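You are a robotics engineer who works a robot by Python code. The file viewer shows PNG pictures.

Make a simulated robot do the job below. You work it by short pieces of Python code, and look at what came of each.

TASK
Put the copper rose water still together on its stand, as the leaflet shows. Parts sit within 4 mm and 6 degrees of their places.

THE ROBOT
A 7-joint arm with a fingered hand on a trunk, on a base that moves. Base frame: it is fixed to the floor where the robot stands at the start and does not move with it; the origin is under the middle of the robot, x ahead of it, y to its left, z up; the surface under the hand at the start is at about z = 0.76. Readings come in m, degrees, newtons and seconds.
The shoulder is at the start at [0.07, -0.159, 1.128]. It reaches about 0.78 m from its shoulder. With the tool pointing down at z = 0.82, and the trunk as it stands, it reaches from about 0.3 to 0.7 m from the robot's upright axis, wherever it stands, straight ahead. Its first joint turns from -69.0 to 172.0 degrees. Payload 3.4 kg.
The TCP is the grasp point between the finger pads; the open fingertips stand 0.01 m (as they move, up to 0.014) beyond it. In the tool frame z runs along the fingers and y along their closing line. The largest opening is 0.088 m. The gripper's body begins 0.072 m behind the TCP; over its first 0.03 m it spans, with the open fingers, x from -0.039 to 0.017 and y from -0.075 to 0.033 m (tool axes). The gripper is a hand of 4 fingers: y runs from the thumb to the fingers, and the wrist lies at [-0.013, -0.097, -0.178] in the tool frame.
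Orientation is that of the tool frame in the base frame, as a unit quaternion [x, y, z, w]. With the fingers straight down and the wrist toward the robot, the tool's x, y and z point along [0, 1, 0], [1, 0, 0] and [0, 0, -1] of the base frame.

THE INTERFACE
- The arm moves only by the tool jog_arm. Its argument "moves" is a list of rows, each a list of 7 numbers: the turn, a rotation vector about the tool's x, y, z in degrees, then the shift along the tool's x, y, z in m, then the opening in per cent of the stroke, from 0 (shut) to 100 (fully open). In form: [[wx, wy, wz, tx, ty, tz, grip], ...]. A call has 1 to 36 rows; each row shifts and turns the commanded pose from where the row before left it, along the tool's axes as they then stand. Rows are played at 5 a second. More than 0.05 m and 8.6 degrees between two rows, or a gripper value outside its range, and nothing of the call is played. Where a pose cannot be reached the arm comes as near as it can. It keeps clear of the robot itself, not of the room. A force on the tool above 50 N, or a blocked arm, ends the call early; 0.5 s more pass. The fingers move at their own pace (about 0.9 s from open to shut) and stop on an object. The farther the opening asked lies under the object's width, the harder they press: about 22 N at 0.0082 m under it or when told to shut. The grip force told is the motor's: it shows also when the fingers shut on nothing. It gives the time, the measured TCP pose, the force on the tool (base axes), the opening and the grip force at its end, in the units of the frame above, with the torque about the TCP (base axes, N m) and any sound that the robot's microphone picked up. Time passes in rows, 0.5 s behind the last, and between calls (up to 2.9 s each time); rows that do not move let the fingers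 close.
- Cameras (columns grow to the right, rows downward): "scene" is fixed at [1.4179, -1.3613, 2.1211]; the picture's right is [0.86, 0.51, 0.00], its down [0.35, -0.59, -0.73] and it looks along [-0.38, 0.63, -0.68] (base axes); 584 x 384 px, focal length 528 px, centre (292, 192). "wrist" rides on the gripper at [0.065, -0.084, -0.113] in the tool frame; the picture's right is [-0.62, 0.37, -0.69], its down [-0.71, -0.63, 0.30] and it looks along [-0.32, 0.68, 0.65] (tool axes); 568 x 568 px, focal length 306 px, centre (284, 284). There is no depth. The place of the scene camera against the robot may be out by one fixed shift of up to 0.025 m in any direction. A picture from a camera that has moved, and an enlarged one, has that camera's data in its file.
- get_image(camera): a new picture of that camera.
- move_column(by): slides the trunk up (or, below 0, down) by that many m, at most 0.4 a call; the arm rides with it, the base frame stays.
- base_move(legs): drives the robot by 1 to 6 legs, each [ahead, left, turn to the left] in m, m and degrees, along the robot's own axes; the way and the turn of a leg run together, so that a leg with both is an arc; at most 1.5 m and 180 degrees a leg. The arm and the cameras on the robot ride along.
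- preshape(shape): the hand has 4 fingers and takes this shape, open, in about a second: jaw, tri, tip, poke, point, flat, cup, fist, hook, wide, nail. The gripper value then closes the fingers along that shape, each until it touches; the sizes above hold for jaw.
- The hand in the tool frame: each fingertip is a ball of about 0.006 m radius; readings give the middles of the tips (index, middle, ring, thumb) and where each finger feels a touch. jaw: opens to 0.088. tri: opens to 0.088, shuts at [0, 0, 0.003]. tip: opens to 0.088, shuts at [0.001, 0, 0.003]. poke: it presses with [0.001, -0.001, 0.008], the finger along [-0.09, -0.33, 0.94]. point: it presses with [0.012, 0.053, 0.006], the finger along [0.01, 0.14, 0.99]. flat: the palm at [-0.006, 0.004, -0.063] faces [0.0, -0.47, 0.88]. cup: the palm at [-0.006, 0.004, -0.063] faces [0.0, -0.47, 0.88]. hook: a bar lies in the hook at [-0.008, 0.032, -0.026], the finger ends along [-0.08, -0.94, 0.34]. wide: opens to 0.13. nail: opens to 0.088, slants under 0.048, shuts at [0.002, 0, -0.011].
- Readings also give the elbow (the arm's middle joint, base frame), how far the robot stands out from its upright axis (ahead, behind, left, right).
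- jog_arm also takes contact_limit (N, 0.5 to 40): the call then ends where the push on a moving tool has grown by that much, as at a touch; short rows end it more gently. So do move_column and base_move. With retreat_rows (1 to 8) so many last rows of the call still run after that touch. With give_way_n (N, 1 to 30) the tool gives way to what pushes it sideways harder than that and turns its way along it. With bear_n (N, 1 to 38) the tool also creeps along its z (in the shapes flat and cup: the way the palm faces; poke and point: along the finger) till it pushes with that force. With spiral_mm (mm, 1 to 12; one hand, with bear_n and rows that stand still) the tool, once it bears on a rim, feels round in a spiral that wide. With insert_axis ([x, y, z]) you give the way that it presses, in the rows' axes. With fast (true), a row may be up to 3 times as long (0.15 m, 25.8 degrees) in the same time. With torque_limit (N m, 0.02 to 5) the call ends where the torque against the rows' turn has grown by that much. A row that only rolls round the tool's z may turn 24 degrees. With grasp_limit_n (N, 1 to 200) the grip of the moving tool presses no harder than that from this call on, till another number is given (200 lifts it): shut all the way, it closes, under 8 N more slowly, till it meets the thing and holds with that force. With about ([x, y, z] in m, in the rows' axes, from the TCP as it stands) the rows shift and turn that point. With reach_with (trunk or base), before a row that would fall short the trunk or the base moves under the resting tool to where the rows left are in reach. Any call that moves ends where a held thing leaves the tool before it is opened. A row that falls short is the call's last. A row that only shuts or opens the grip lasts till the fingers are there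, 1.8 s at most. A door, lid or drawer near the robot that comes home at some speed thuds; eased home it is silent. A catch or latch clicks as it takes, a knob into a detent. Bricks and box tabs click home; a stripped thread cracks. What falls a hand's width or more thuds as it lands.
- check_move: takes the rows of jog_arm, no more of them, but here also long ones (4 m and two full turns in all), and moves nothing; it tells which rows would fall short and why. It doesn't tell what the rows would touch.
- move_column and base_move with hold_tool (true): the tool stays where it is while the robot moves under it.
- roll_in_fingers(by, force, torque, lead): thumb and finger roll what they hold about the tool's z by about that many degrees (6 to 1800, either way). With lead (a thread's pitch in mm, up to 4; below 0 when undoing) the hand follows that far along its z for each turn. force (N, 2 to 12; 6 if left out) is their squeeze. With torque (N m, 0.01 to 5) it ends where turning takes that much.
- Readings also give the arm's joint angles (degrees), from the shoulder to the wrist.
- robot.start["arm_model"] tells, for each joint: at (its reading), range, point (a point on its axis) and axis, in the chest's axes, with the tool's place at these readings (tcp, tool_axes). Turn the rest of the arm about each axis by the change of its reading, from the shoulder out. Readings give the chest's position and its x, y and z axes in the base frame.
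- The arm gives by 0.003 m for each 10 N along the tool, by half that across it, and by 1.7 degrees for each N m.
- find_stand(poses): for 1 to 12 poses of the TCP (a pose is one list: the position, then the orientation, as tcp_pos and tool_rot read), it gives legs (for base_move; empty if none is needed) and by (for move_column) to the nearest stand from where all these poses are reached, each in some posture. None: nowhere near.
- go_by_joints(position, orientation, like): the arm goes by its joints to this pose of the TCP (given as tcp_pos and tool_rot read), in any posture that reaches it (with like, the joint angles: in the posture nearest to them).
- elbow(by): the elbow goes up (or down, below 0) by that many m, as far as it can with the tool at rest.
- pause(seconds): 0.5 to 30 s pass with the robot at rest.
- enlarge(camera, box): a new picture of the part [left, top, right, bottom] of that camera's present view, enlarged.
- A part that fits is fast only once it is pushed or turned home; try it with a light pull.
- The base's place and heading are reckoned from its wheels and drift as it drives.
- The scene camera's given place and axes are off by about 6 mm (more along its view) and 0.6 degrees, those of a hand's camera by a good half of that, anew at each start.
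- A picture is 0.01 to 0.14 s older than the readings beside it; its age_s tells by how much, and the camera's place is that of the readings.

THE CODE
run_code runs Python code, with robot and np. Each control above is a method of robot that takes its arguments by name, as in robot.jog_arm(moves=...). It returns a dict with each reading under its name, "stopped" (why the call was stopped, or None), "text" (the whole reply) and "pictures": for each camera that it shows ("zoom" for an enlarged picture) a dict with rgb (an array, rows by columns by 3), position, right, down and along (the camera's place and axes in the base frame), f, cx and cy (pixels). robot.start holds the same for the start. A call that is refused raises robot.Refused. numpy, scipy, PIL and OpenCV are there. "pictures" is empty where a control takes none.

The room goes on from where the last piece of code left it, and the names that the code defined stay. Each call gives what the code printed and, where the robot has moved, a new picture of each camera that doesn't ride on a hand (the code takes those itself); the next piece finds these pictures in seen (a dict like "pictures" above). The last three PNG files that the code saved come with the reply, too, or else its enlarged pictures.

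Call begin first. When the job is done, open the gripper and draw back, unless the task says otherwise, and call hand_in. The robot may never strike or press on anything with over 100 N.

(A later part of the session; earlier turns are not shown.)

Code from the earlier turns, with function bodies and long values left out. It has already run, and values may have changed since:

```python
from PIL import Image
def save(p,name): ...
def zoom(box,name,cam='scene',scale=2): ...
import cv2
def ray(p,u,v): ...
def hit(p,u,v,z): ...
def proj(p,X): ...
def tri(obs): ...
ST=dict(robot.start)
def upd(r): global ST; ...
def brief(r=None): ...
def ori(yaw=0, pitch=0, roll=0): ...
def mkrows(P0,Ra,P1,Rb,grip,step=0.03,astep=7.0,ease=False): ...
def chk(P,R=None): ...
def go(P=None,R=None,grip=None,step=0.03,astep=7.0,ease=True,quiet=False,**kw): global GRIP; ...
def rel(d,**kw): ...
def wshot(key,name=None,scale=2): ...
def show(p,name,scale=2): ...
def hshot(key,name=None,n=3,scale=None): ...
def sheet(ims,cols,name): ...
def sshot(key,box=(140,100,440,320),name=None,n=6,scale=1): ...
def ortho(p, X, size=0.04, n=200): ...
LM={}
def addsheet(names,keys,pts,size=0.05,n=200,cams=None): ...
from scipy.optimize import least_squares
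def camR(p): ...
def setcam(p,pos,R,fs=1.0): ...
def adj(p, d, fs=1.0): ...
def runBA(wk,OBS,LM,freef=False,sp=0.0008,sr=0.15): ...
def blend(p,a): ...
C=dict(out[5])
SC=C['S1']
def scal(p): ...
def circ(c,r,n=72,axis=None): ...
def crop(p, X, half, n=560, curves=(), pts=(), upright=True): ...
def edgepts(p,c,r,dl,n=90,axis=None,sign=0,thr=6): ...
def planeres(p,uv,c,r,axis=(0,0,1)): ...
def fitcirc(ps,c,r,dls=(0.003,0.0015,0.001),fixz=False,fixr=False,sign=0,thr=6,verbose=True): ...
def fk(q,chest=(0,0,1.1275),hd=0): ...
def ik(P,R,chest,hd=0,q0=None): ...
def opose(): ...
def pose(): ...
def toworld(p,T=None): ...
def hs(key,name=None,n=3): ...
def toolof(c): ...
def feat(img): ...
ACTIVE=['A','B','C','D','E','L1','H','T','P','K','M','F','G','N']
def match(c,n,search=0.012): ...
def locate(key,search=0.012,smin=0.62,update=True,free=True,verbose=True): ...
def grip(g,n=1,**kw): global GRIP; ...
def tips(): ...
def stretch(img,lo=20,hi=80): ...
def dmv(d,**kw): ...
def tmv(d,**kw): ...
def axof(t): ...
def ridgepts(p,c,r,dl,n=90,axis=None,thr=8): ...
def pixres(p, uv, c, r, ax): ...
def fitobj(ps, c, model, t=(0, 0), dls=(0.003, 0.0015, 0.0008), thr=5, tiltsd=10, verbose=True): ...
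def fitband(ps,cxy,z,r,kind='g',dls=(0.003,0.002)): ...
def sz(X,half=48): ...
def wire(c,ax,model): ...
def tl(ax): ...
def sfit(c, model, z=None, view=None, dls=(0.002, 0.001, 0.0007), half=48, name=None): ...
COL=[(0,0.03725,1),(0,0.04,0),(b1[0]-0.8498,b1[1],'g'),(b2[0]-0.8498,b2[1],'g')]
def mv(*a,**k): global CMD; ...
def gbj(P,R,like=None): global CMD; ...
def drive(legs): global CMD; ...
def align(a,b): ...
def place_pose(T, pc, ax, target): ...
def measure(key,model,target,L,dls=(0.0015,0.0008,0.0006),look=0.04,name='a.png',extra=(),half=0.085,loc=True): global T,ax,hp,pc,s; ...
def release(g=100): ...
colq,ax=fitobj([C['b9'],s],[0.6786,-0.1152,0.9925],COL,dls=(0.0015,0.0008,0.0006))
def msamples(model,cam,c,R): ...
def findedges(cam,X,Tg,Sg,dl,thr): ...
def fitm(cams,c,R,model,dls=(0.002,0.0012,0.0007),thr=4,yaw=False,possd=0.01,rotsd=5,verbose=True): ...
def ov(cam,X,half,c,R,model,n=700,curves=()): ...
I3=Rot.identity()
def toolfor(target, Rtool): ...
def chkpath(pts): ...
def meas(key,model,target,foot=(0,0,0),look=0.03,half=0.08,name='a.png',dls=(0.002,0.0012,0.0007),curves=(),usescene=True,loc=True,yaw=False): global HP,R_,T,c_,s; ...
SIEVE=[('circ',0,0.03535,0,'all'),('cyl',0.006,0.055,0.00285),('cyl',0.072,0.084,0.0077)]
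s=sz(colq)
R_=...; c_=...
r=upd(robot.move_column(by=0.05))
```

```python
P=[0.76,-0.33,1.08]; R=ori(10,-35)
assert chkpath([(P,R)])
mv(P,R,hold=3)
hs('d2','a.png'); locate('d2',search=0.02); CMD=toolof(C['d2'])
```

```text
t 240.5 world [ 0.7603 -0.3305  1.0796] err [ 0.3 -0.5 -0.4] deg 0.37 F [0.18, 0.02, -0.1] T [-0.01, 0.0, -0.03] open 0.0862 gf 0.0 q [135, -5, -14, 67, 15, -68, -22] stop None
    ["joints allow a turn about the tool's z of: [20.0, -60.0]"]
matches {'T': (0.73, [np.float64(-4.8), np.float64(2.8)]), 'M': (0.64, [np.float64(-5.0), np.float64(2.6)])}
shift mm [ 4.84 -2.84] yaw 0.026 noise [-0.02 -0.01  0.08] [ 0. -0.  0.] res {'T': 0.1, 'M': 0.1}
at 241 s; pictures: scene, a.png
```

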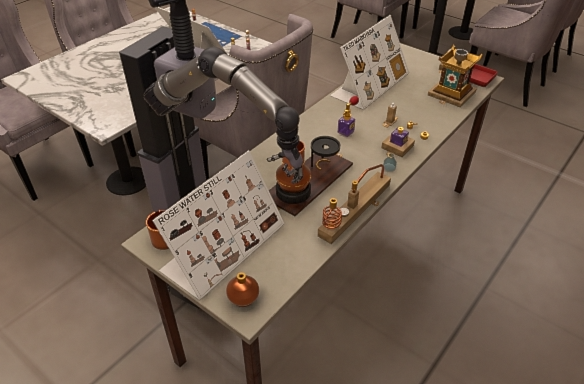

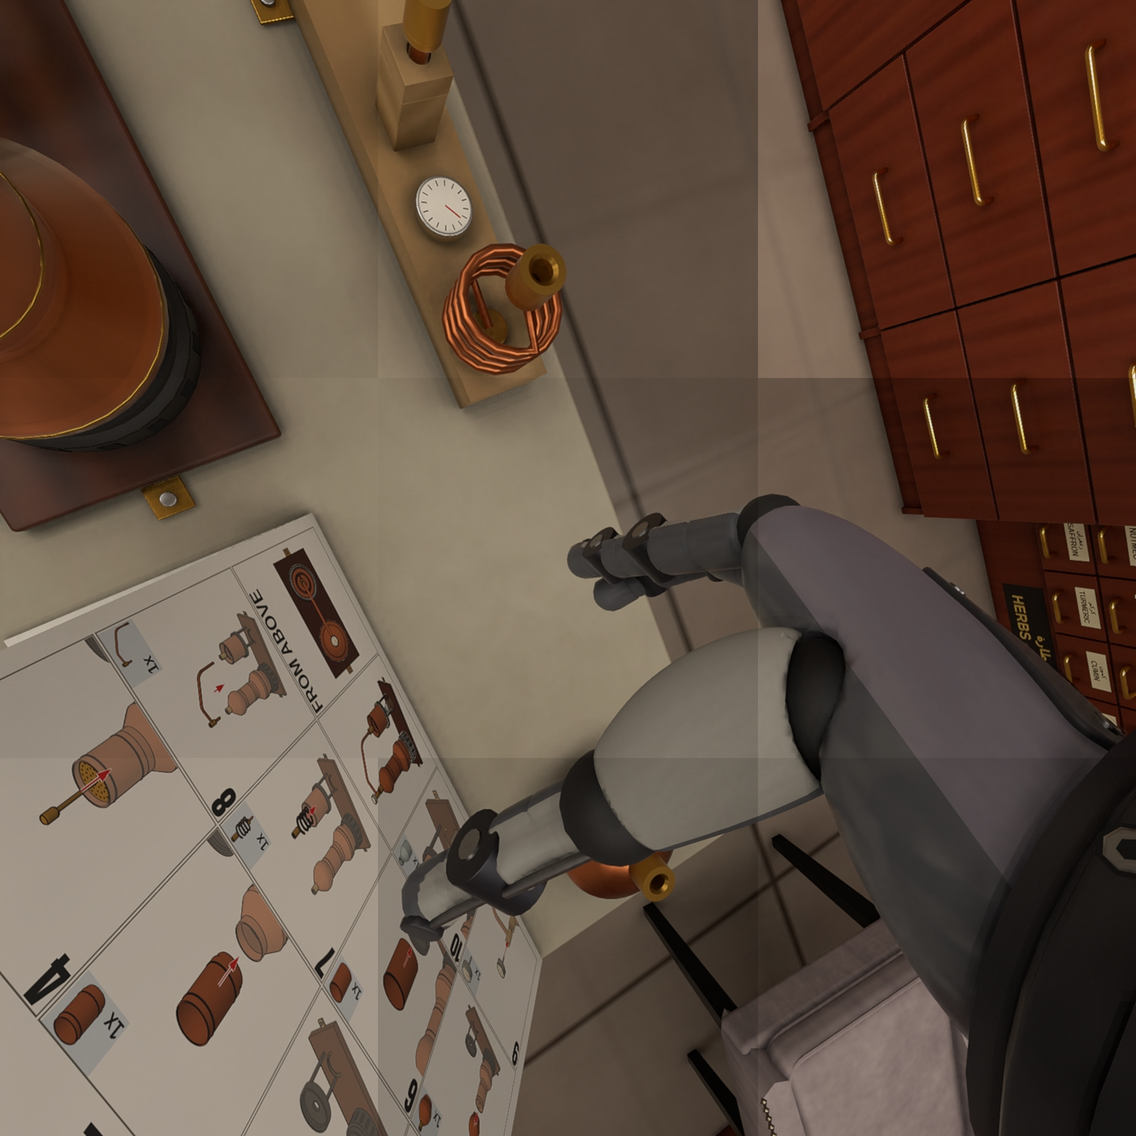

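```python
def wz(key,box):
    z=dict(robot.enlarge(camera='wrist',box=[int(b) for b in box])['pictures']['zoom'])
    return setcam(z,C[key]['position'],camR(C[key]))
c=C['d2']
BR,_=tri([(SC,866,748),(c,314*1.5,514*1.5)]); BL,_2=tri([(SC,360,1200),(c,543*1.5,957*1.5)]); TR=tri([(SC,656,303),(C['a1'],369*1.5,953*1.5)])[0]
print(BR,BL,TR,_,_2)
eu=(BR-BL)/np.linalg.norm(BR-BL); ev=TR-BR; ev-=eu*(ev@eu); ev/=np.linalg.norm(ev)
def leaf(p,u0,u1,v0,v1,pxm=8000):
    u,v=np.meshgrid(np.arange(u0,u1,1/pxm),np.arange(v1,v0,-1/pxm))
    P=BL+u[...,None]*eu+v[...,None]*ev; uv=proj(p,P)-.5
    return Image.fromarray(cv2.remap(np.asarray(p['rgb']),uv[...,0].astype(np.float32),uv[...,1].astype(np.float32),cv2.INTER_CUBIC))
Wd=np.linalg.norm(BR-BL); print(Wd)
z=wz('d2',[115,255,210,350]); leaf(z,Wd-0.115,Wd,0.0,0.1,10000).save('a.png')
z=wz('d2',[135,330,230,425]); leaf(z,Wd-0.215,Wd-0.1,0.0,0.19,7000).save('b.png')
Image.fromarray(np.hstack([ortho(c,LM['T'],0.05,500),ortho(c,[*LM['K'][:2],0.88],0.09,500),ortho(c,[*LM['K'][:2],0.81],0.09,500)])).save('c.png')
```

```text
[ 0.7317 -0.2691  0.7608] [ 0.6744 -0.6826  0.7629] [ 0.5819 -0.2469  1.0231] [array([0.5, 0. ]), array([-0.3,  0.5])] [array([1.9, 0.9]), array([-0.9,  2. ])]
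0.41744170023362426
at 241 s; pictures: a.png, b.png, c.png
```

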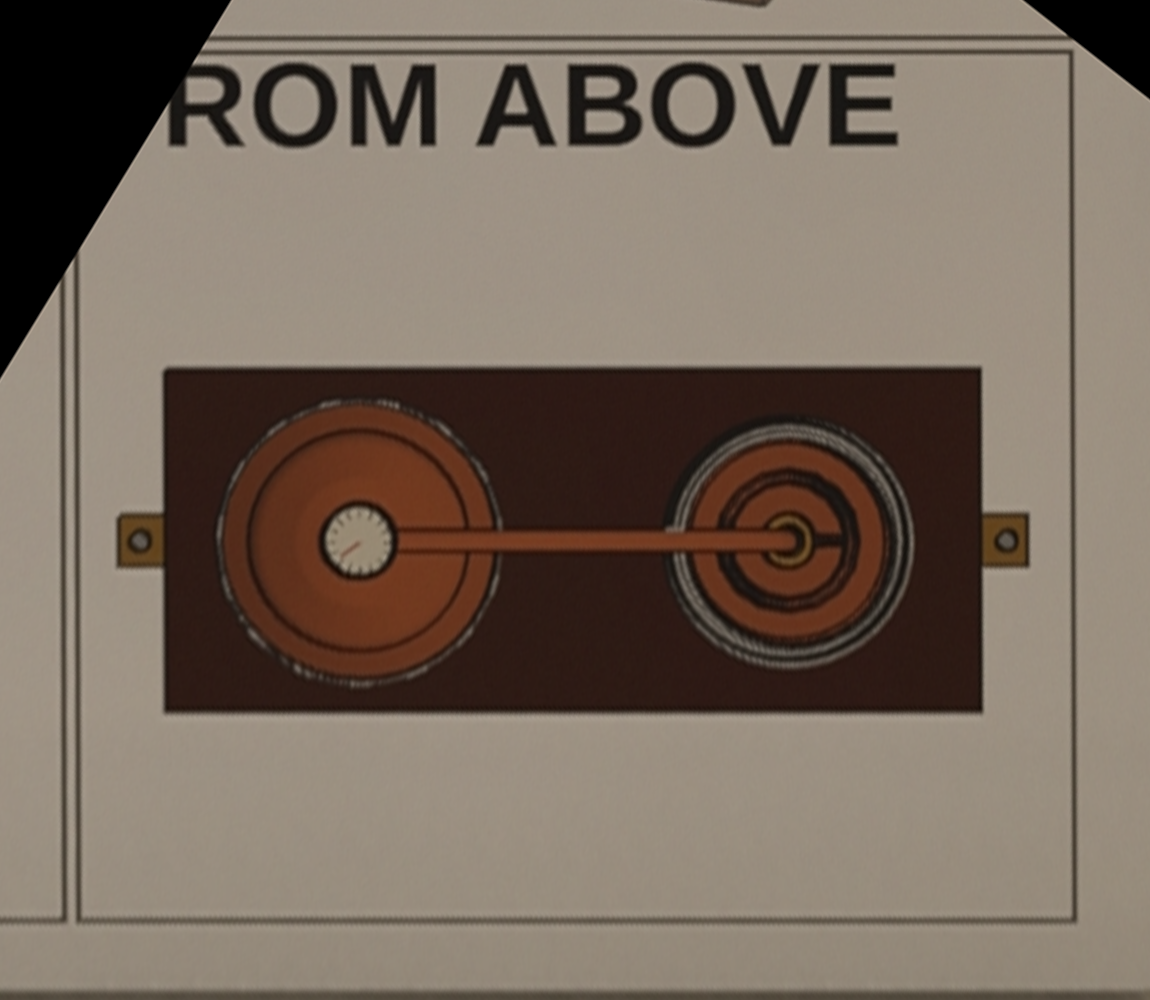

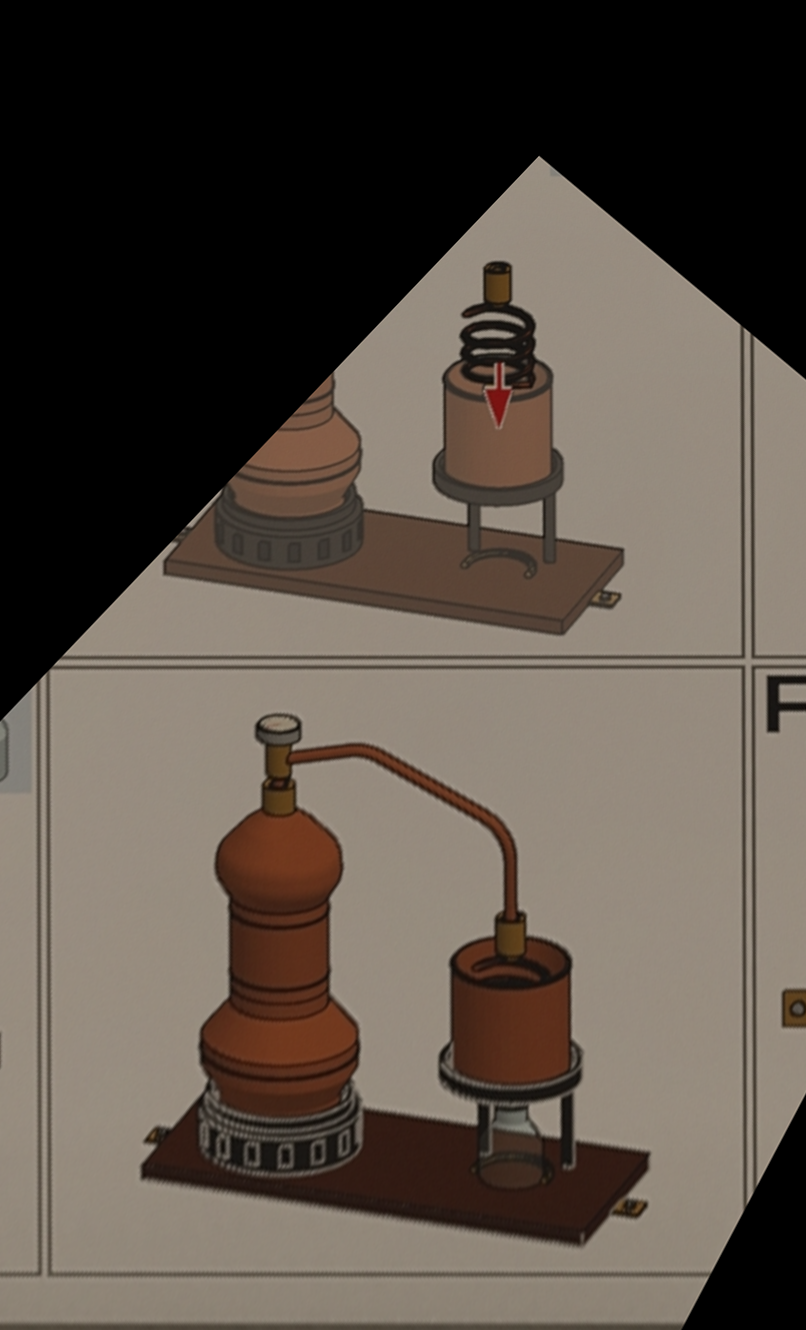

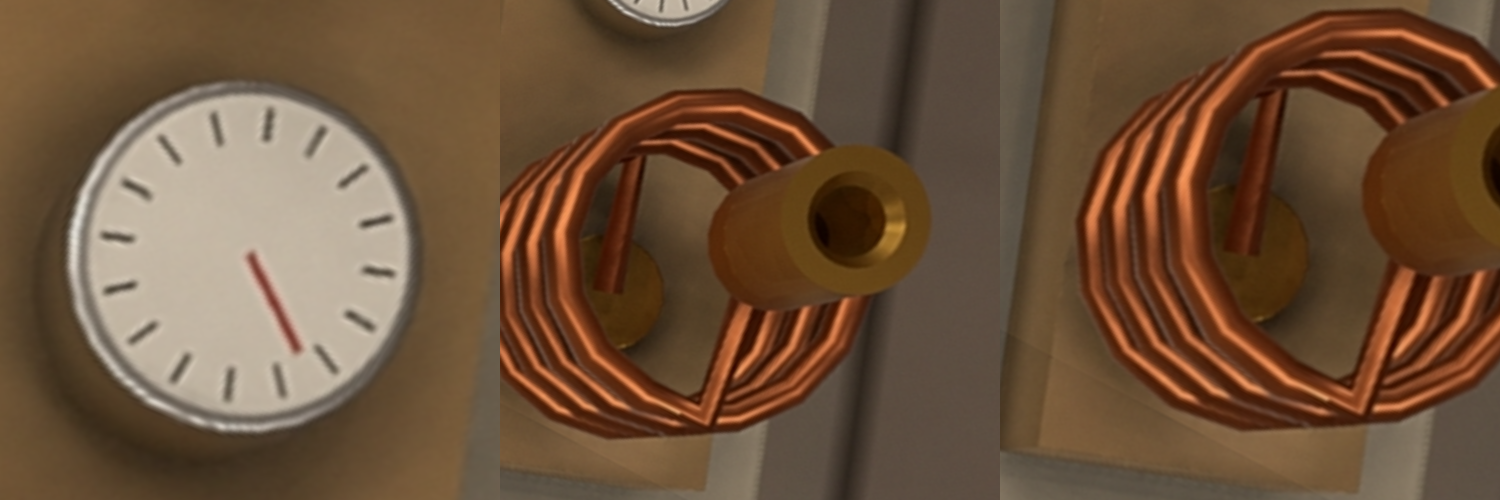

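```python
M=LM['M'].copy()
path=[([0.78,-0.45,1.09],ori(-20,-10)),([M[0]-0.01,M[1]+0.01,1.0],ori(-30)),([M[0],M[1],0.905],ori(-30))]
assert chkpath(path)
for P,R in path: mv(P,R,step=0.025,hold=2,grip=60); print(ST['elbow'])
hs('d3','a.png')
from scipy.interpolate import PchipInterpolator,CubicSpline
zk=np.array([-0.098,-0.09,-0.08,-0.07,-0.06,-0.05,-0.04,-0.03,-0.022]); rk=np.array([0.040,0.043,0.048,0.0505,0.0495,0.044,0.035,0.023,0.013])
def revpts(cam,c,R,zk,rk):
    sp=CubicSpline(zk,rk); z=np.linspace(zk[0],zk[-1],40); r=sp(z); dr=sp(z,1)
    az=R.apply([0,0,1.]); v=cam['position']-c; H=v@az; e1=v-az*H; D=np.linalg.norm(e1); e1/=D; e2=np.cross(az,e1)
    cf=(r+dr*(H-z))/D; ok=np.abs(cf)<0.98; cf=np.clip(cf,-.98,.98); sf=np.sqrt(1-cf*cf)
    X=np.vstack([c+np.outer(z,az)+r[:,None]*(np.outer(cf,e1)+sg*np.outer(sf,e2)) for sg in (1,-1)])
    Tg=np.vstack([-sg*np.outer(sf,e1)+np.outer(cf,e2) for sg in (1,-1)])
    return X,Tg,np.r_[ok,ok]
ims=[]
for k in ['S1','a1','a2','a8','d1','d3']:
    X,Tg,ok=revpts(C[k],M,I3,zk,rk); ims.append(crop(C[k],M-[0,0,0.055],0.075,560,curves=[X[ok],circ(M,0.013),circ(M-[0,0,0.1084],0.0355,36)])['im'])
sheet(ims,3,'b.png')
```

```text
t 242.7 world [ 0.7789 -0.4504  1.0892] err [-1.1 -0.4 -0.8] deg 0.53 F [0.3, 0.14, -0.13] T [-0.02, 0.03, -0.01] open 0.0537 gf 0.1 q [145, -1, -26, 87, 24, -36, -13] stop None
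    ["joints allow a turn about the tool's z of: [30.0, -90.0]"]
[0.4673, -0.3129, 1.391]
t 245.4 world [ 0.7721 -0.5951  0.9995] err [-1.5 -1.  -0.5] deg 0.31 F [0.22, -0.09, 0.05] T [-0.01, 0.0, -0.01] open 0.0539 gf 0.0 q [137, 20, -26, 84, 23, -13, -22] stop None
    ["joints allow a turn about the tool's z of: [100.0, -80.0]"]
[0.4808, -0.4154, 1.3504]
t 247.1 world [ 0.7808 -0.6042  0.9039] err [-2.8 -0.1 -1.1] deg 0.31 F [0.06, -0.23, -0.28] T [0.03, -0.01, 0.0] open 0.0539 gf 0.0 q [122, 28, -17, 77, 22, -5, -24] stop None
    ["joints allow a turn about the tool's z of: [90.0, -70.0]"]
[0.5035, -0.446, 1.2836]
at 247 s; pictures: scene, a.png, b.png
```

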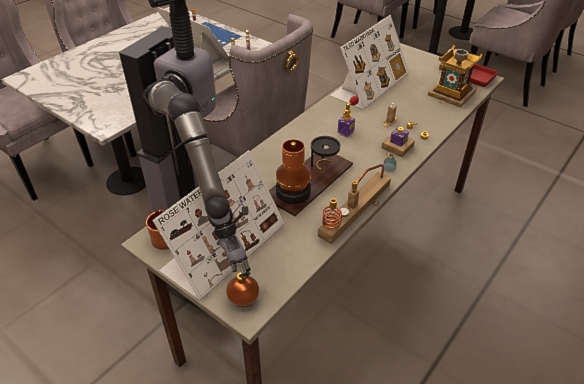

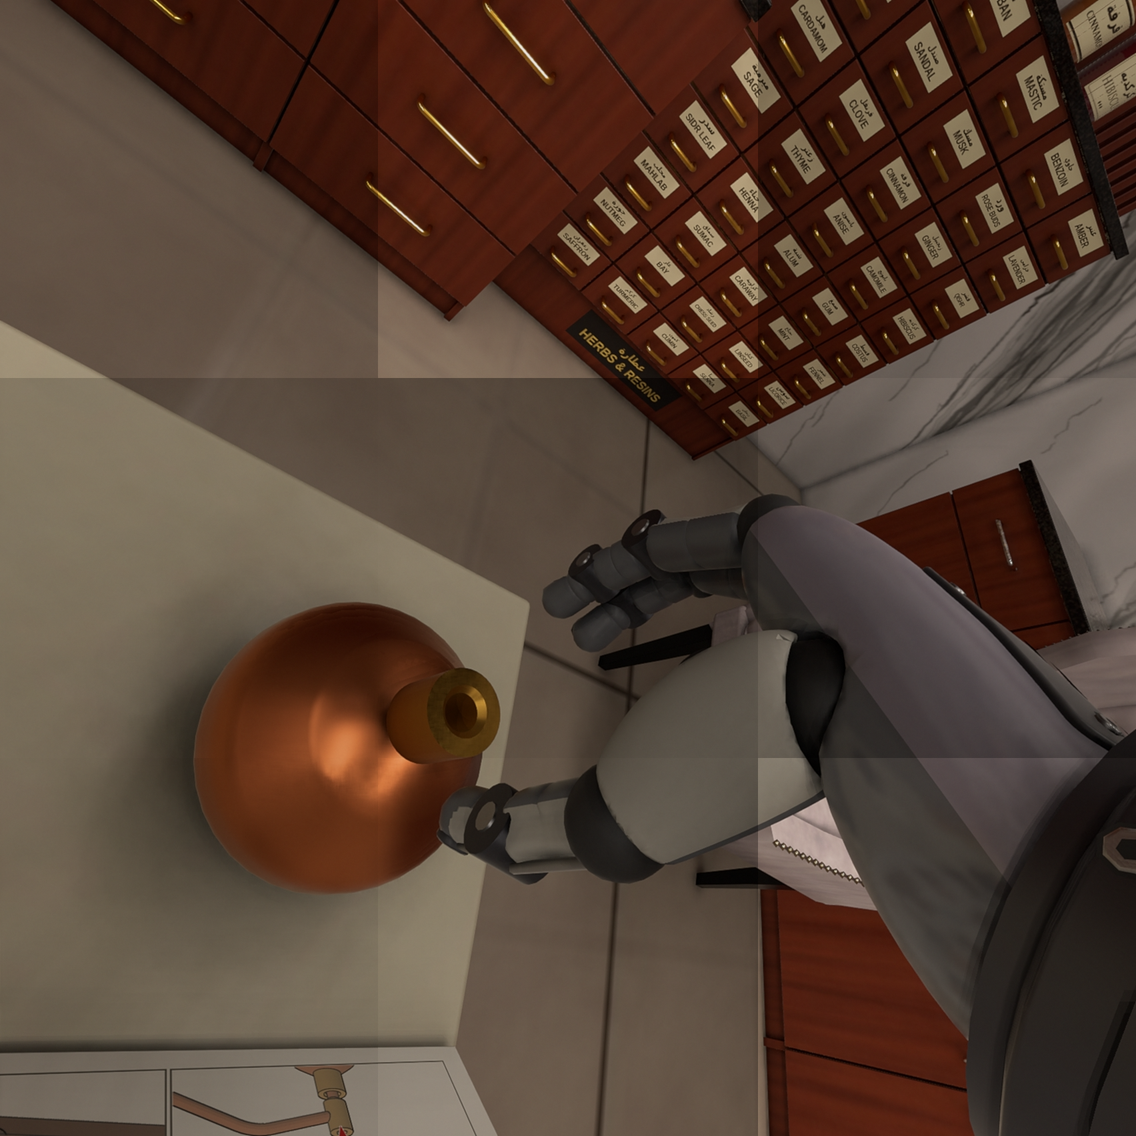

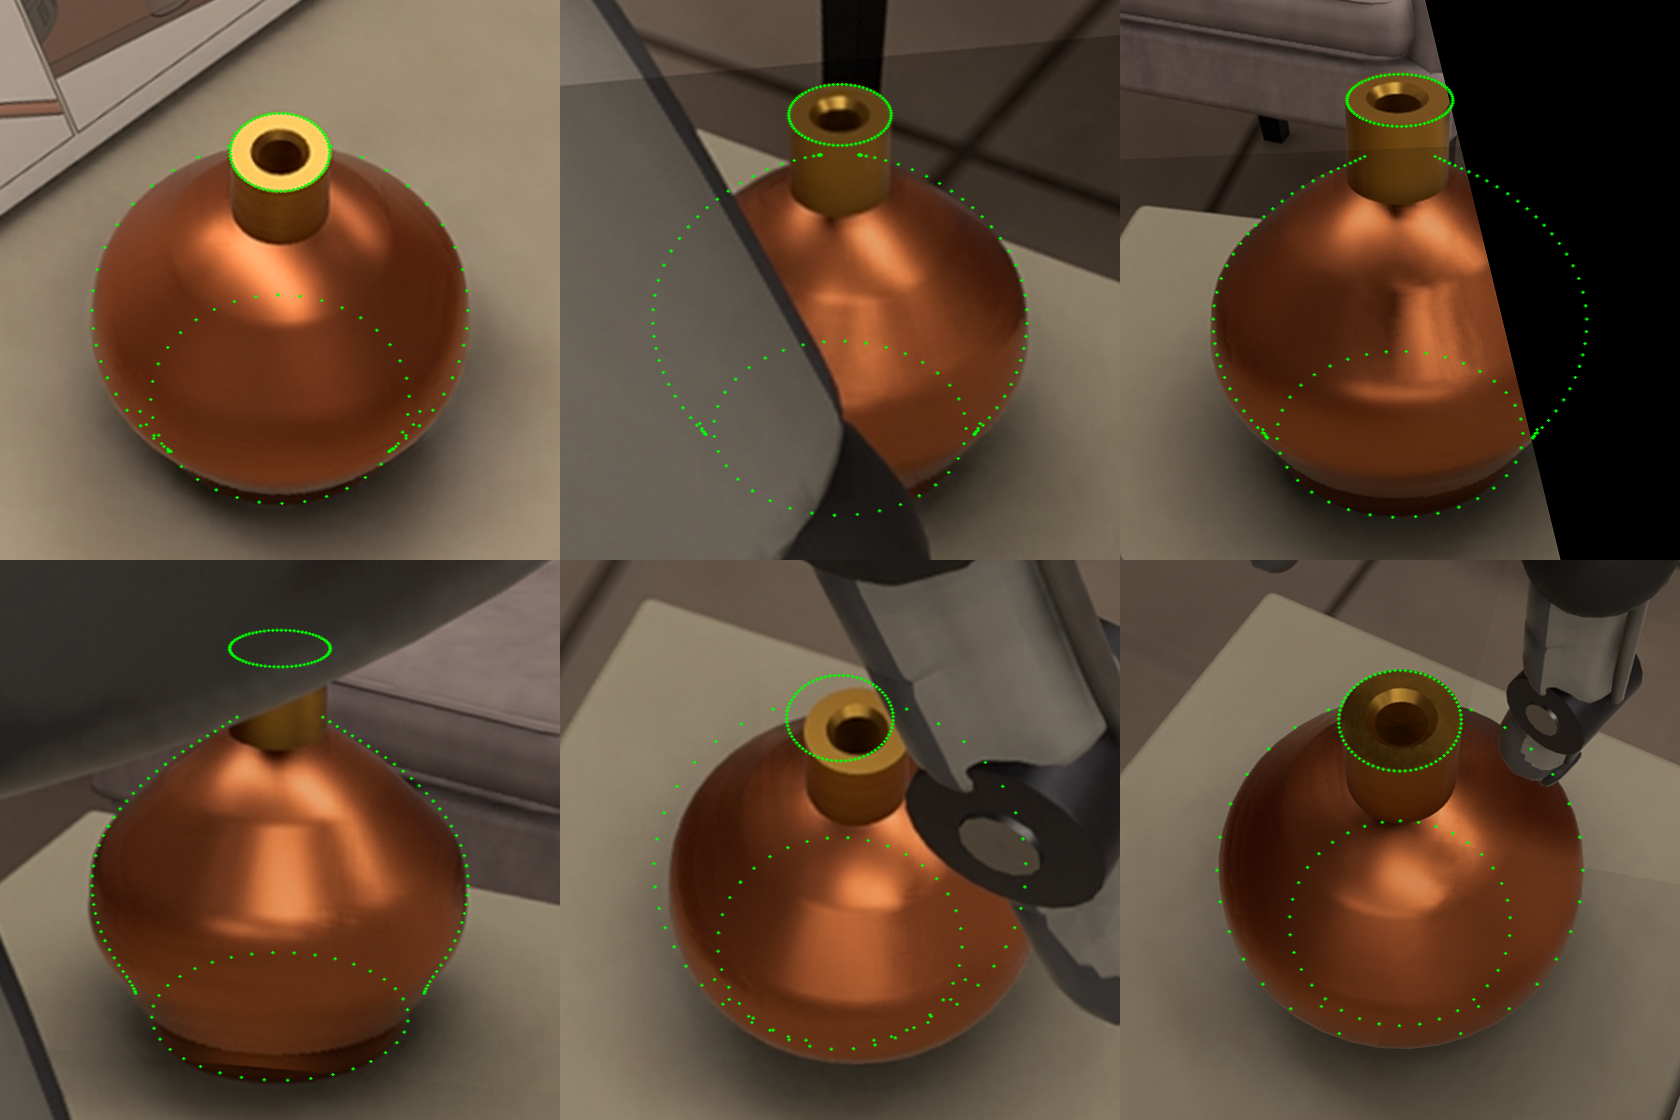

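```python
def revpts(cam,c,R,zk,rk,n=70):
    sp=CubicSpline(zk,rk); z=np.linspace(zk[0],zk[-1],n); r=sp(z); dr=sp(z,1)
    az=R.apply([0,0,1.]); v=cam['position']-c; H=v@az; e1=v-az*H; D=np.linalg.norm(e1); e1/=D; e2=np.cross(az,e1)
    cf=(r+dr*(H-z))/D; ok=np.abs(cf)<0.97; cf=np.clip(cf,-.99,.99); sf=np.sqrt(1-cf*cf)
    X=np.vstack([c+np.outer(z,az)+r[:,None]*(np.outer(cf,e1)+sg*np.outer(sf,e2)) for sg in (1,-1)])
    Tg=np.vstack([-sg*np.outer(sf,e1)+np.outer(cf,e2) for sg in (1,-1)])
    return X,Tg,np.r_[ok,ok]
_ms0=msamples
def msamples(model,cam,c,R):
    out=[]
    for ii,m in enumerate(model):
        if m[0]=='rev':
            X,Tg,ok=revpts(cam,c,R,m[1],m[2]); out.append((X,Tg,np.where(ok,0,np.nan),np.full(len(X),ii)))
        else:
            X,Tg,S_,I_=_ms0([m],cam,c,R); out.append((X,Tg,S_,I_+ii))
    return tuple(np.concatenate([o[i] for o in out]) for i in range(4))
_fe0=findedges
def findedges(cam,X,Tg,Sg,dl,thr):
    ok,E,nr,sc=_fe0(cam,X,Tg,np.nan_to_num(Sg),dl,thr); return ok&~np.isnan(Sg),E,nr,sc
def ov(cam,X,half,c,R,model,n=700,curves=()):
    P,_,S_,_=msamples(model,cam,c,R); return crop(cam,X,half,n,curves=[P[~np.isnan(S_)]]+list(curves))['im']
SOCK=[('circ',0,0.013,0,'all'),('cyl',-0.003,-0.019,0.013)]
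ks=['S1','a1','a2','a8','d3','h2']
zk=np.array([-0.096,-0.088,-0.08,-0.072,-0.064,-0.056,-0.048,-0.04,-0.032]); rk=np.array([0.040,0.0445,0.0485,0.0505,0.0505,0.0475,0.042,0.034,0.025])
off=np.zeros((len(ks),3))
for dl in (0.002,0.0012,0.0008):
    D=[findedges(C[k],*msamples([('rev',zk,rk)]+SOCK,C[k],M+off[i],I3)[:3],dl,3) for i,k in enumerate(ks)]
    def f(x):
        r_=x[:9]; o=x[9:].reshape(-1,3)
        return np.r_[np.concatenate([(((proj(C[k],msamples([('rev',zk,r_)]+SOCK,C[k],M+o[i],I3)[0])-E)*nr).sum(1)/sc*1000)[ok] for i,(k,(ok,E,nr,sc)) in enumerate(zip(ks,D))]),o.ravel()*300,np.diff(r_,3)*100]
    o=least_squares(f,np.r_[rk,off.ravel()],loss='cauchy',f_scale=.15,x_scale=1e-3); rk=o.x[:9]; off=o.x[9:].reshape(-1,3)
print(rk,off*1000,np.median(np.abs(o.fun)))
DOME=[('rev',zk,rk)]+SOCK
c_,R_=fitm([C['d3']],M,I3,DOME,dls=(0.0015,0.0008))
T=toolof(C['d3']); CMD=T
Mg=M+off[4]
mv([Mg[0],Mg[1],0.88],ori(-30),step=0.01,hold=2)
hs('d4'); T=toolof(C['d4']); c_,R_=fitm([C['d4']],Mg,I3,DOME,rotsd=0.3)
d=T[1].inv().apply(c_-[0,0,0.0095]-T[0]); print('socket in tool',d*1000)
ov(C['d4'],c_-[0,0,0.04],0.07,c_,R_,DOME).save('a.png')
```

```text
[0.0412 0.046  0.0498 0.0511 0.0503 0.0475 0.0411 0.0336 0.0251] [[ 0.189  -0.1351  0.1733]
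 [ 0.1046 -0.1293 -0.3333]
 [ 0.7818 -1.1566 -0.1361]
 [ 0.7156 -0.612  -0.3825]
 [-0.1645 -0.4208  0.0402]
 [ 0.1983 -0.3612 -0.3946]] 0.10231304306922681
fit [ 0.7834 -0.6046  0.8683] axis deg [-0.06  0.07] [[(50, 0.1), (32, 0.08), (15, 0.04)]]
t 248.6 world [ 0.7839 -0.6054  0.879 ] err [ 0.5 -0.9 -1. ] deg 0.31 F [0.19, -0.05, 0.29] T [-0.01, 0.01, 0.01] open 0.0539 gf 0.0 q [117, 30, -14, 74, 22, -4, -24] stop None
    ["joints allow a turn about the tool's z of: [80.0, -60.0]"]
fit [ 0.7837 -0.6046  0.8685] axis deg [-0.03 -0.01] [[(54, 0.08), (32, 0.09), (15, 0.03)]]
socket in tool [ 0.4559 -0.7504 20.3239]
at 249 s; pictures: scene, a.png
```

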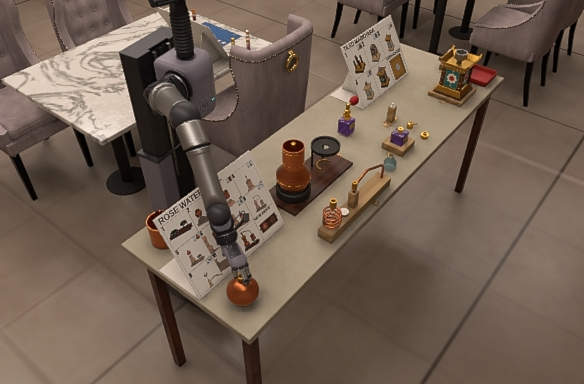

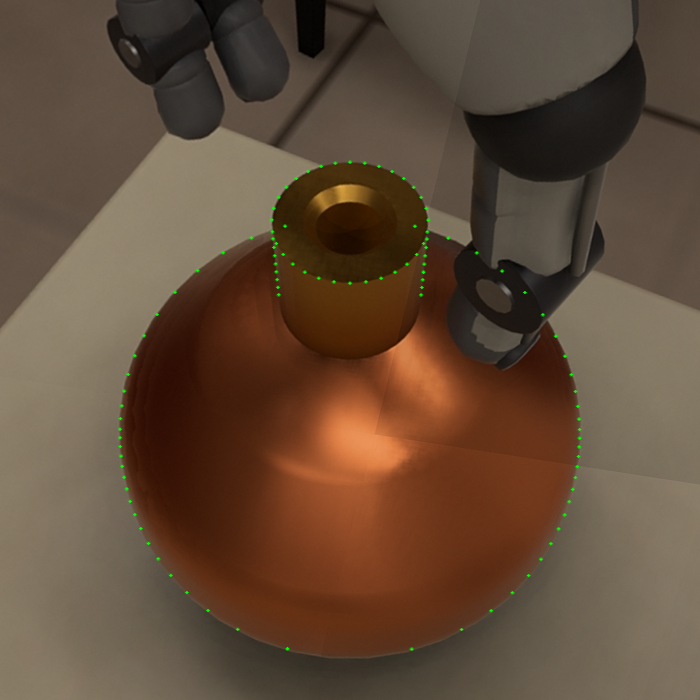

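```python
tmv([d[0],d[1]+0.0003,0],quiet=True)
r=tmv([0,0,d[2]],step=0.005,contact_limit=3,hold=2); tips()
assert not r['stopped']
grip(0,grasp_limit_n=7); tips()
grip(0,n=3,grasp_limit_n=20); tips()
dmv([0,0,0.02],step=0.005,hold=4); tips()
HP=(np.array([0,0,-0.009]),CMD[1].inv())
e=meas('d5',DOME,M,look=-0.02,loc=False)
```

```text
t 251.1 world [ 0.7832 -0.6046  0.858 ] err [-0.  -0.7 -1.7] deg 0.21 F [0.28, -0.01, -0.15] T [-0.02, -0.03, 0.02] open 0.0539 gf 0.1 q [114, 31, -12, 72, 22, -2, -24] stop None
    ["joints allow a turn about the tool's z of: [80.0, -60.0]"]
open 0.0539 gf 0.1 [[7.3, 31.6, 3.0], [-7.2, 31.9, 2.4], [-20.8, -6.2, -47.1], [0.6, -33.4, 2.8]] {}
open 0.0183 gf 5.6 [[6.6, 14.4, 3.9], [-6.7, 14.4, 2.4], [-21.1, -5.4, -51.5], [-0.4, -19.2, 2.6]] {'touch': [[0.0059, 0.0103, 0.0038], [-0.0049, 0.0102, 0.0027], None, [0.0013, -0.0144, 0.0032]]}
open 0.0155 gf 20.1 [[8.2, 13.3, 4.0], [-7.4, 12.7, 3.2], [-21.2, -3.8, -54.8], [1.0, -17.2, 2.3]] {'touch': [[0.0061, 0.01, 0.0041], [-0.0061, 0.0105, 0.0033], None, [0.0007, -0.0124, 0.0014]]}
t 256.9 world [ 0.7847 -0.6039  0.8781] err [ 1.5  0.  -1.6] deg 0.27 F [0.18, -0.07, -2.02] T [-0.01, 0.01, 0.03] open 0.0148 gf 19.7 q [117, 29, -14, 74, 22, -3, -24] stop None
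    ['touch: [[0.0061, 0.0097, 0.0025], [-0.005, 0.01, 0.0049], -, [0.0021, -0.0139, 0.0019]]', "joints allow a turn about the tool's z of: [80.0, -60.0]"]
open 0.0148 gf 19.7 [[8.5, 12.6, 3.1], [-6.6, 13.4, 3.4], [-21.2, -3.8, -54.8], [1.0, -17.2, 2.3]] {'touch': [[0.0061, 0.0097, 0.0025], [-0.005, 0.01, 0.0049], None, [0.0021, -0.0139, 0.0019]]}
fit [ 0.7847 -0.6024  0.8865] axis deg [ 0.26 -1.58] [[(63, 0.09), (26, 0.04), (11, 0.05)]]
fit [ 0.7847 -0.6023  0.8867] axis deg [ 0.6 -1.2] [[(63, 0.51), (26, 0.04), (11, 0.1)], [(90, 0.12), (24, 0.39), (16, 0.6)]]
foot-target mm [ 1.12  1.84 18.32] in tool [ 0.8 -0.3 -9.2] [-0.68  0.89]
at 257 s; pictures: scene, a.png
```

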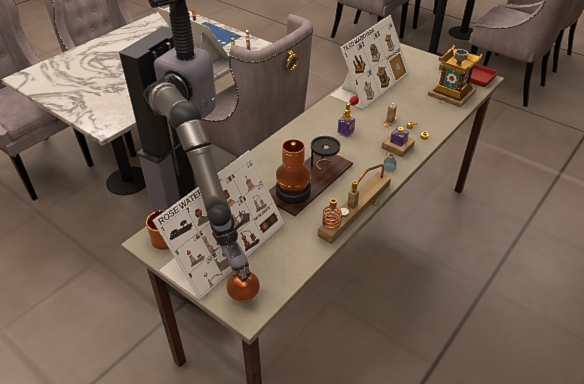

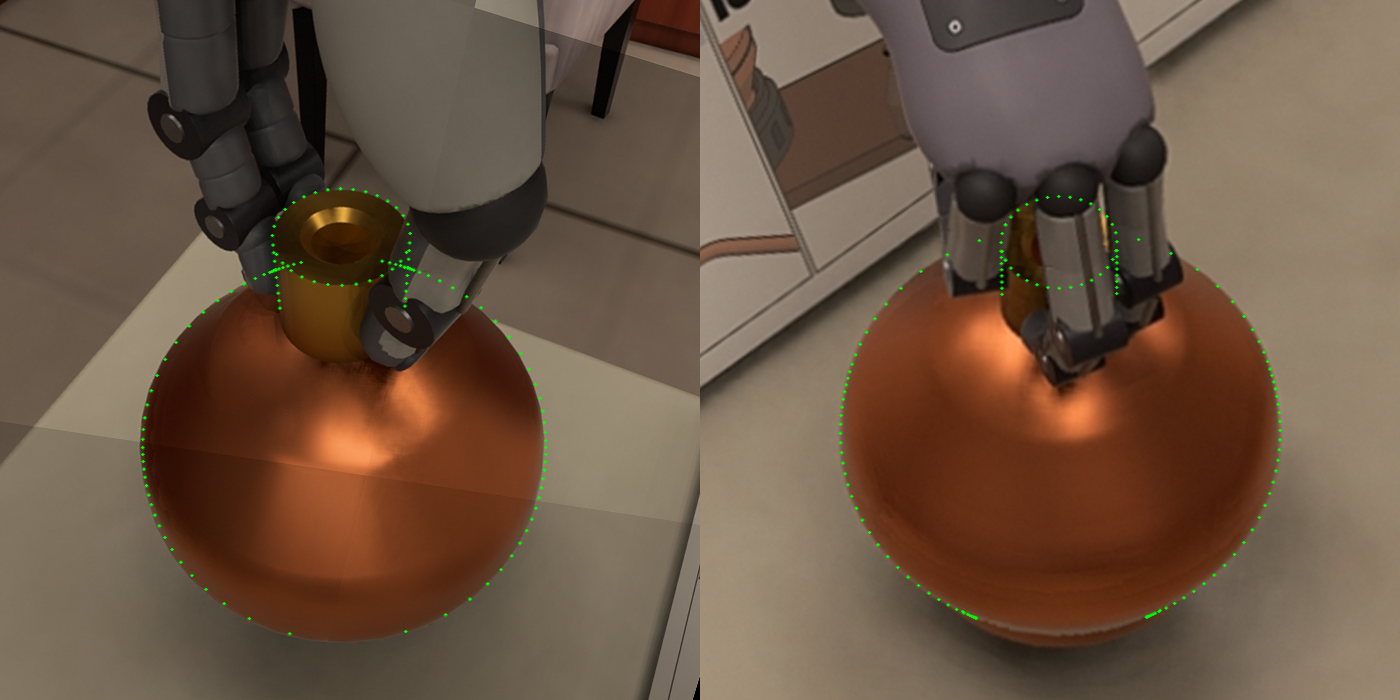

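```python
def meas(key,model,target,foot=(0,0,0),look=0.03,half=0.08,name='a.png',dls=(0.002,0.0012,0.0007),curves=(),smodel=None,loc=True,yaw=False,rotsd=5):
    global HP,T,c_,R_,s
    hs(key)
    if loc: locate(key,free=False,verbose=False); print('lm',list(C[key].get('ob',{})))
    T=toolof(C[key]); X=np.array(target)+[0,0,look]; s=sz(X)
    cw,R_=fitm([C[key]],T[0]+T[1].apply(HP[0]),T[1]*HP[1],model,dls=dls,yaw=yaw,rotsd=rotsd)
    HP=(T[1].inv().apply(cw-T[0]),T[1].inv()*R_); c_=cw
    sm=model if smodel is None else smodel
    if len(sm): c_,_=fitm([s],cw,R_,sm,dls=(0.002,0.0012,0.0008),possd=0.0002,rotsd=0.005)
    print('scene-wrist mm',np.round((c_-cw)*1000,2)); T=(T[0]+c_-cw,T[1]); e=c_+R_.apply(foot)-target
    print('foot-target mm',np.round(e*1000,2),'in tool',np.round(HP[0]*1000,1),np.round(np.degrees(HP[1].apply([0,0,1])[:2]),2))
    if name: sheet([ov(C[key],X,half,cw,R_,model,curves=curves),ov(s,X,half,c_,R_,sm if len(sm) else model,curves=curves)],2,name)
    return e
colq=np.array([0.6783,-0.1152,0.9923]); DL=0.1084
Pt,Rt=toolfor(colq+[0,0,DL+0.025],ori(5))
CMD=T
path=[([0.785,-0.59,1.0],None),([0.80,-0.42,1.14],ori(-15)),([0.74,-0.2,1.15],Rt),([Pt[0],Pt[1],1.145],Rt),(Pt,Rt)]
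assert chkpath(path)
for P,R in path: mv(P,R,step=0.02,hold=2)
ACTIVE.remove('M')
e=meas('d6',DOME,colq,foot=(0,0,-DL),look=0.06,half=0.09,curves=[circ(colq,0.04)],smodel=DOME[:1])
```

```text
t 259.2 world [ 0.7847 -0.5926  1.0011] err [-0.3 -2.6  1.1] deg 0.13 F [0.04, 0.15, -1.76] T [0.02, -0.02, 0.01] open 0.0148 gf 20.3 q [135, 19, -26, 81, 22, -15, -19] stop None
    ['touch: [[0.0062, 0.0098, 0.0033], [-0.0048, 0.0101, 0.0052], -, [0.0022, -0.0146, 0.0015]]', "joints allow a turn about the tool's z of: [90.0, -80.0]"]
t 262.5 world [ 0.7961 -0.4224  1.143 ] err [-3.9 -2.4  3. ] deg 0.12 F [-0.08, 0.34, -2.07] T [0.01, 0.0, 0.02] open 0.0148 gf 19.8 q [153, -4, -22, 90, 25, -30, -17] stop None
    ['touch: [[0.0053, 0.0104, 0.0028], [-0.0052, 0.01, 0.0048], -, [0.0024, -0.0136, 0.0027]]', "joints allow a turn about the tool's z of: [10.0, -100.0]"]
t 266.4 world [ 0.7377 -0.2011  1.1516] err [-2.3 -1.1  1.6] deg 0.24 F [0.03, 0.08, -1.95] T [0.02, 0.04, 0.01] open 0.0149 gf 19.6 q [170, -11, 9, 107, 8, -23, 2] stop None
    ['touch: [[0.0048, 0.0093, 0.0041], [-0.0046, 0.0099, 0.0055], -, [0.0012, -0.0142, 0.0035]]', "joints allow a turn about the tool's z of: [0.0, -140.0]"]
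t 268.5 world [ 0.6757 -0.1156  1.1434] err [-3.2  0.5 -1.6] deg 0.24 F [-0.15, 0.08, -1.9] T [0.02, 0.03, -0.04] open 0.015 gf 20.0 q [170, 0, 34, 113, -47, -31, 62] stop None
    ['touch: [[0.0047, 0.0103, 0.0041], [-0.0045, 0.0104, 0.0053], -, [-0.0001, -0.0132, 0.0028]]', "joints allow a turn about the tool's z of: [10.0, -170.0]"]
t 269.4 world [ 0.6758 -0.1158  1.1157] err [-3.1  0.3 -0.8] deg 0.24 F [0.12, -0.22, -1.83] T [0.03, 0.0, 0.02] open 0.015 gf 19.9 q [168, -2, 33, 116, -52, -27, 68] stop None
    ['touch: [[0.0049, 0.0106, 0.0033], [-0.0049, 0.0098, 0.005], -, [-0.0007, -0.0138, 0.0033]]', "joints allow a turn about the tool's z of: [0.0, -210.0]"]
lm ['B', 'C', 'P', 'F']
fit [ 0.6737 -0.1165  1.125 ] axis deg [ 0.17 -1.8 ] [[(64, 0.09), (26, 0.06), (16, 0.1)]]
fit [ 0.6737 -0.1182  1.1249] axis deg [ 0.17 -1.8 ] [[(136, 0.17)]]
scene-wrist mm [-0.01 -1.62 -0.07]
foot-target mm [-4.88  0.46 24.3 ] in tool [-0.7 -0.7 -8.6] [-2.41  1.15]
at 269 s; pictures: scene, a.png
```

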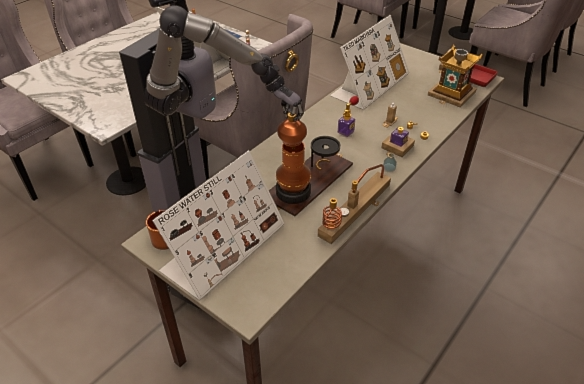

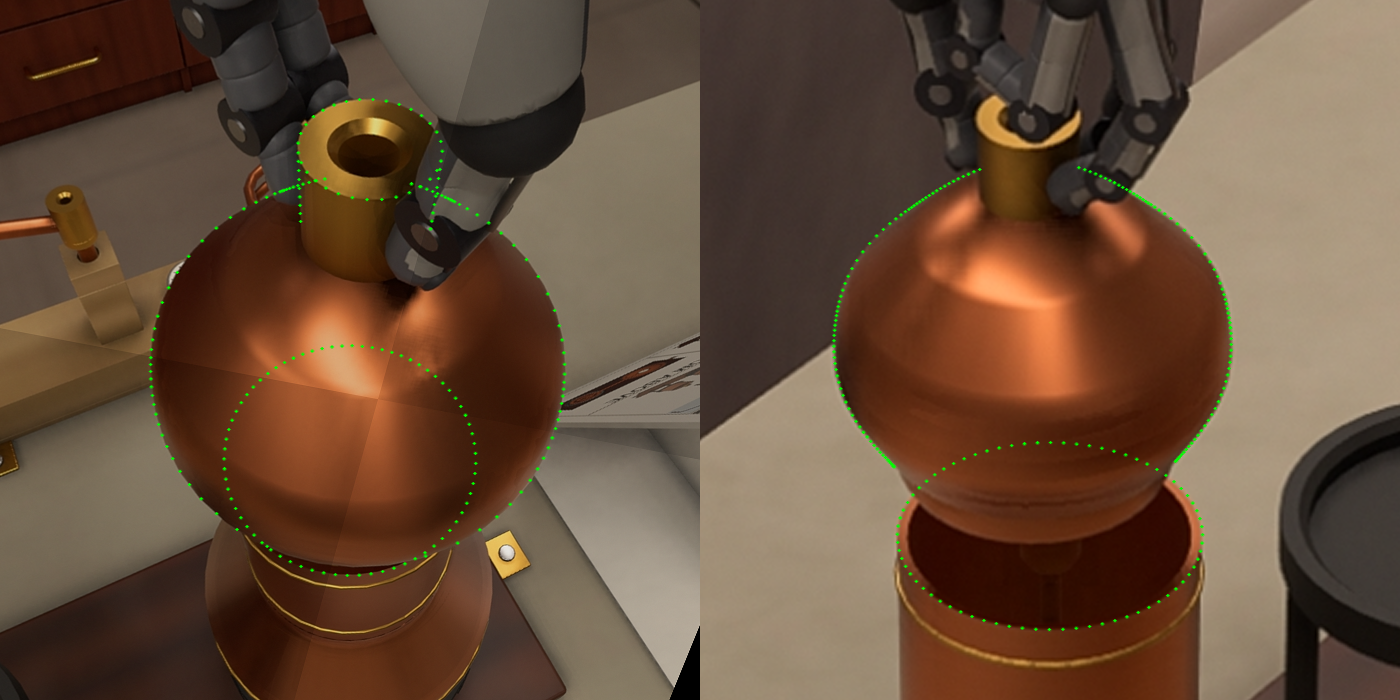

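```python
locate('d6',free=True); T=toolof(C['d6'])
DS=DOME[:1]+[('circ',-DL,0.0355,0,'near')]
cw,R_=fitm([C['d6']],T[0]+T[1].apply(HP[0]),T[1]*HP[1],DOME); c_,_=fitm([s],cw,R_,DS,possd=0.0002,rotsd=0.005); print((c_-cw)*1000)
T=(T[0]+c_-cw,T[1])
Pt,Rt=toolfor(colq+[0,0,DL+0.005],T[1]); mv(Pt,Rt,frm=T,step=0.006,hold=3)
e=meas('d7',DOME,colq,foot=(0,0,-DL),look=0.04,half=0.075,curves=[circ(colq,0.04)],smodel=DS)
```

```text
matches {'B': (0.68, [np.float64(0.4), np.float64(0.1)]), 'C': (0.76, [np.float64(0.7), np.float64(-0.1)]), 'P': (0.78, [np.float64(0.5), np.float64(-0.1)]), 'F': (0.78, [np.float64(0.7), np.float64(-0.5)])}
shift mm [-0.79 -0.36] yaw 0.073 noise [ 0.05 -0.02 -0.04] [0.02 0.   0.02] res {'B': 0.1, 'C': 0.3, 'P': 0.0, 'F': 0.2}
fit [ 0.6734 -0.1167  1.1249] axis deg [ 0.12 -1.82] [[(64, 0.09), (26, 0.06), (16, 0.1)]]
fit [ 0.6738 -0.1184  1.125 ] axis deg [ 0.12 -1.82] [[(136, 0.16), (39, 0.52)]]
[ 0.4312 -1.678   0.0396]
t 271.3 world [ 0.6805 -0.1135  1.0972] err [1.4 1.2 0.2] deg 0.26 F [0.15, 0.32, -2.18] T [0.02, -0.02, 0.03] open 0.015 gf 20.0 q [166, -6, 32, 115, -53, -25, 70] stop None
    ['touch: [[0.0044, 0.0103, 0.0038], [-0.0052, 0.0094, 0.0046], -, [-0.0001, -0.014, 0.0031]]', "joints allow a turn about the tool's z of: [10.0, -210.0]"]
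lm ['C', 'P', 'F']
fit [ 0.6794 -0.1146  1.1059] axis deg [ 0.22 -0.17] [[(64, 0.08), (26, 0.06), (16, 0.09)]]
fit [ 0.6802 -0.1166  1.1061] axis deg [ 0.22 -0.17] [[(137, 0.17), (39, 0.09)]]
scene-wrist mm [ 0.81 -1.95  0.19]
foot-target mm [ 1.5  -1.06  5.41] in tool [-0.8 -0.8 -8.7] [-2.53  1.14]
at 271 s; pictures: scene, a.png
```

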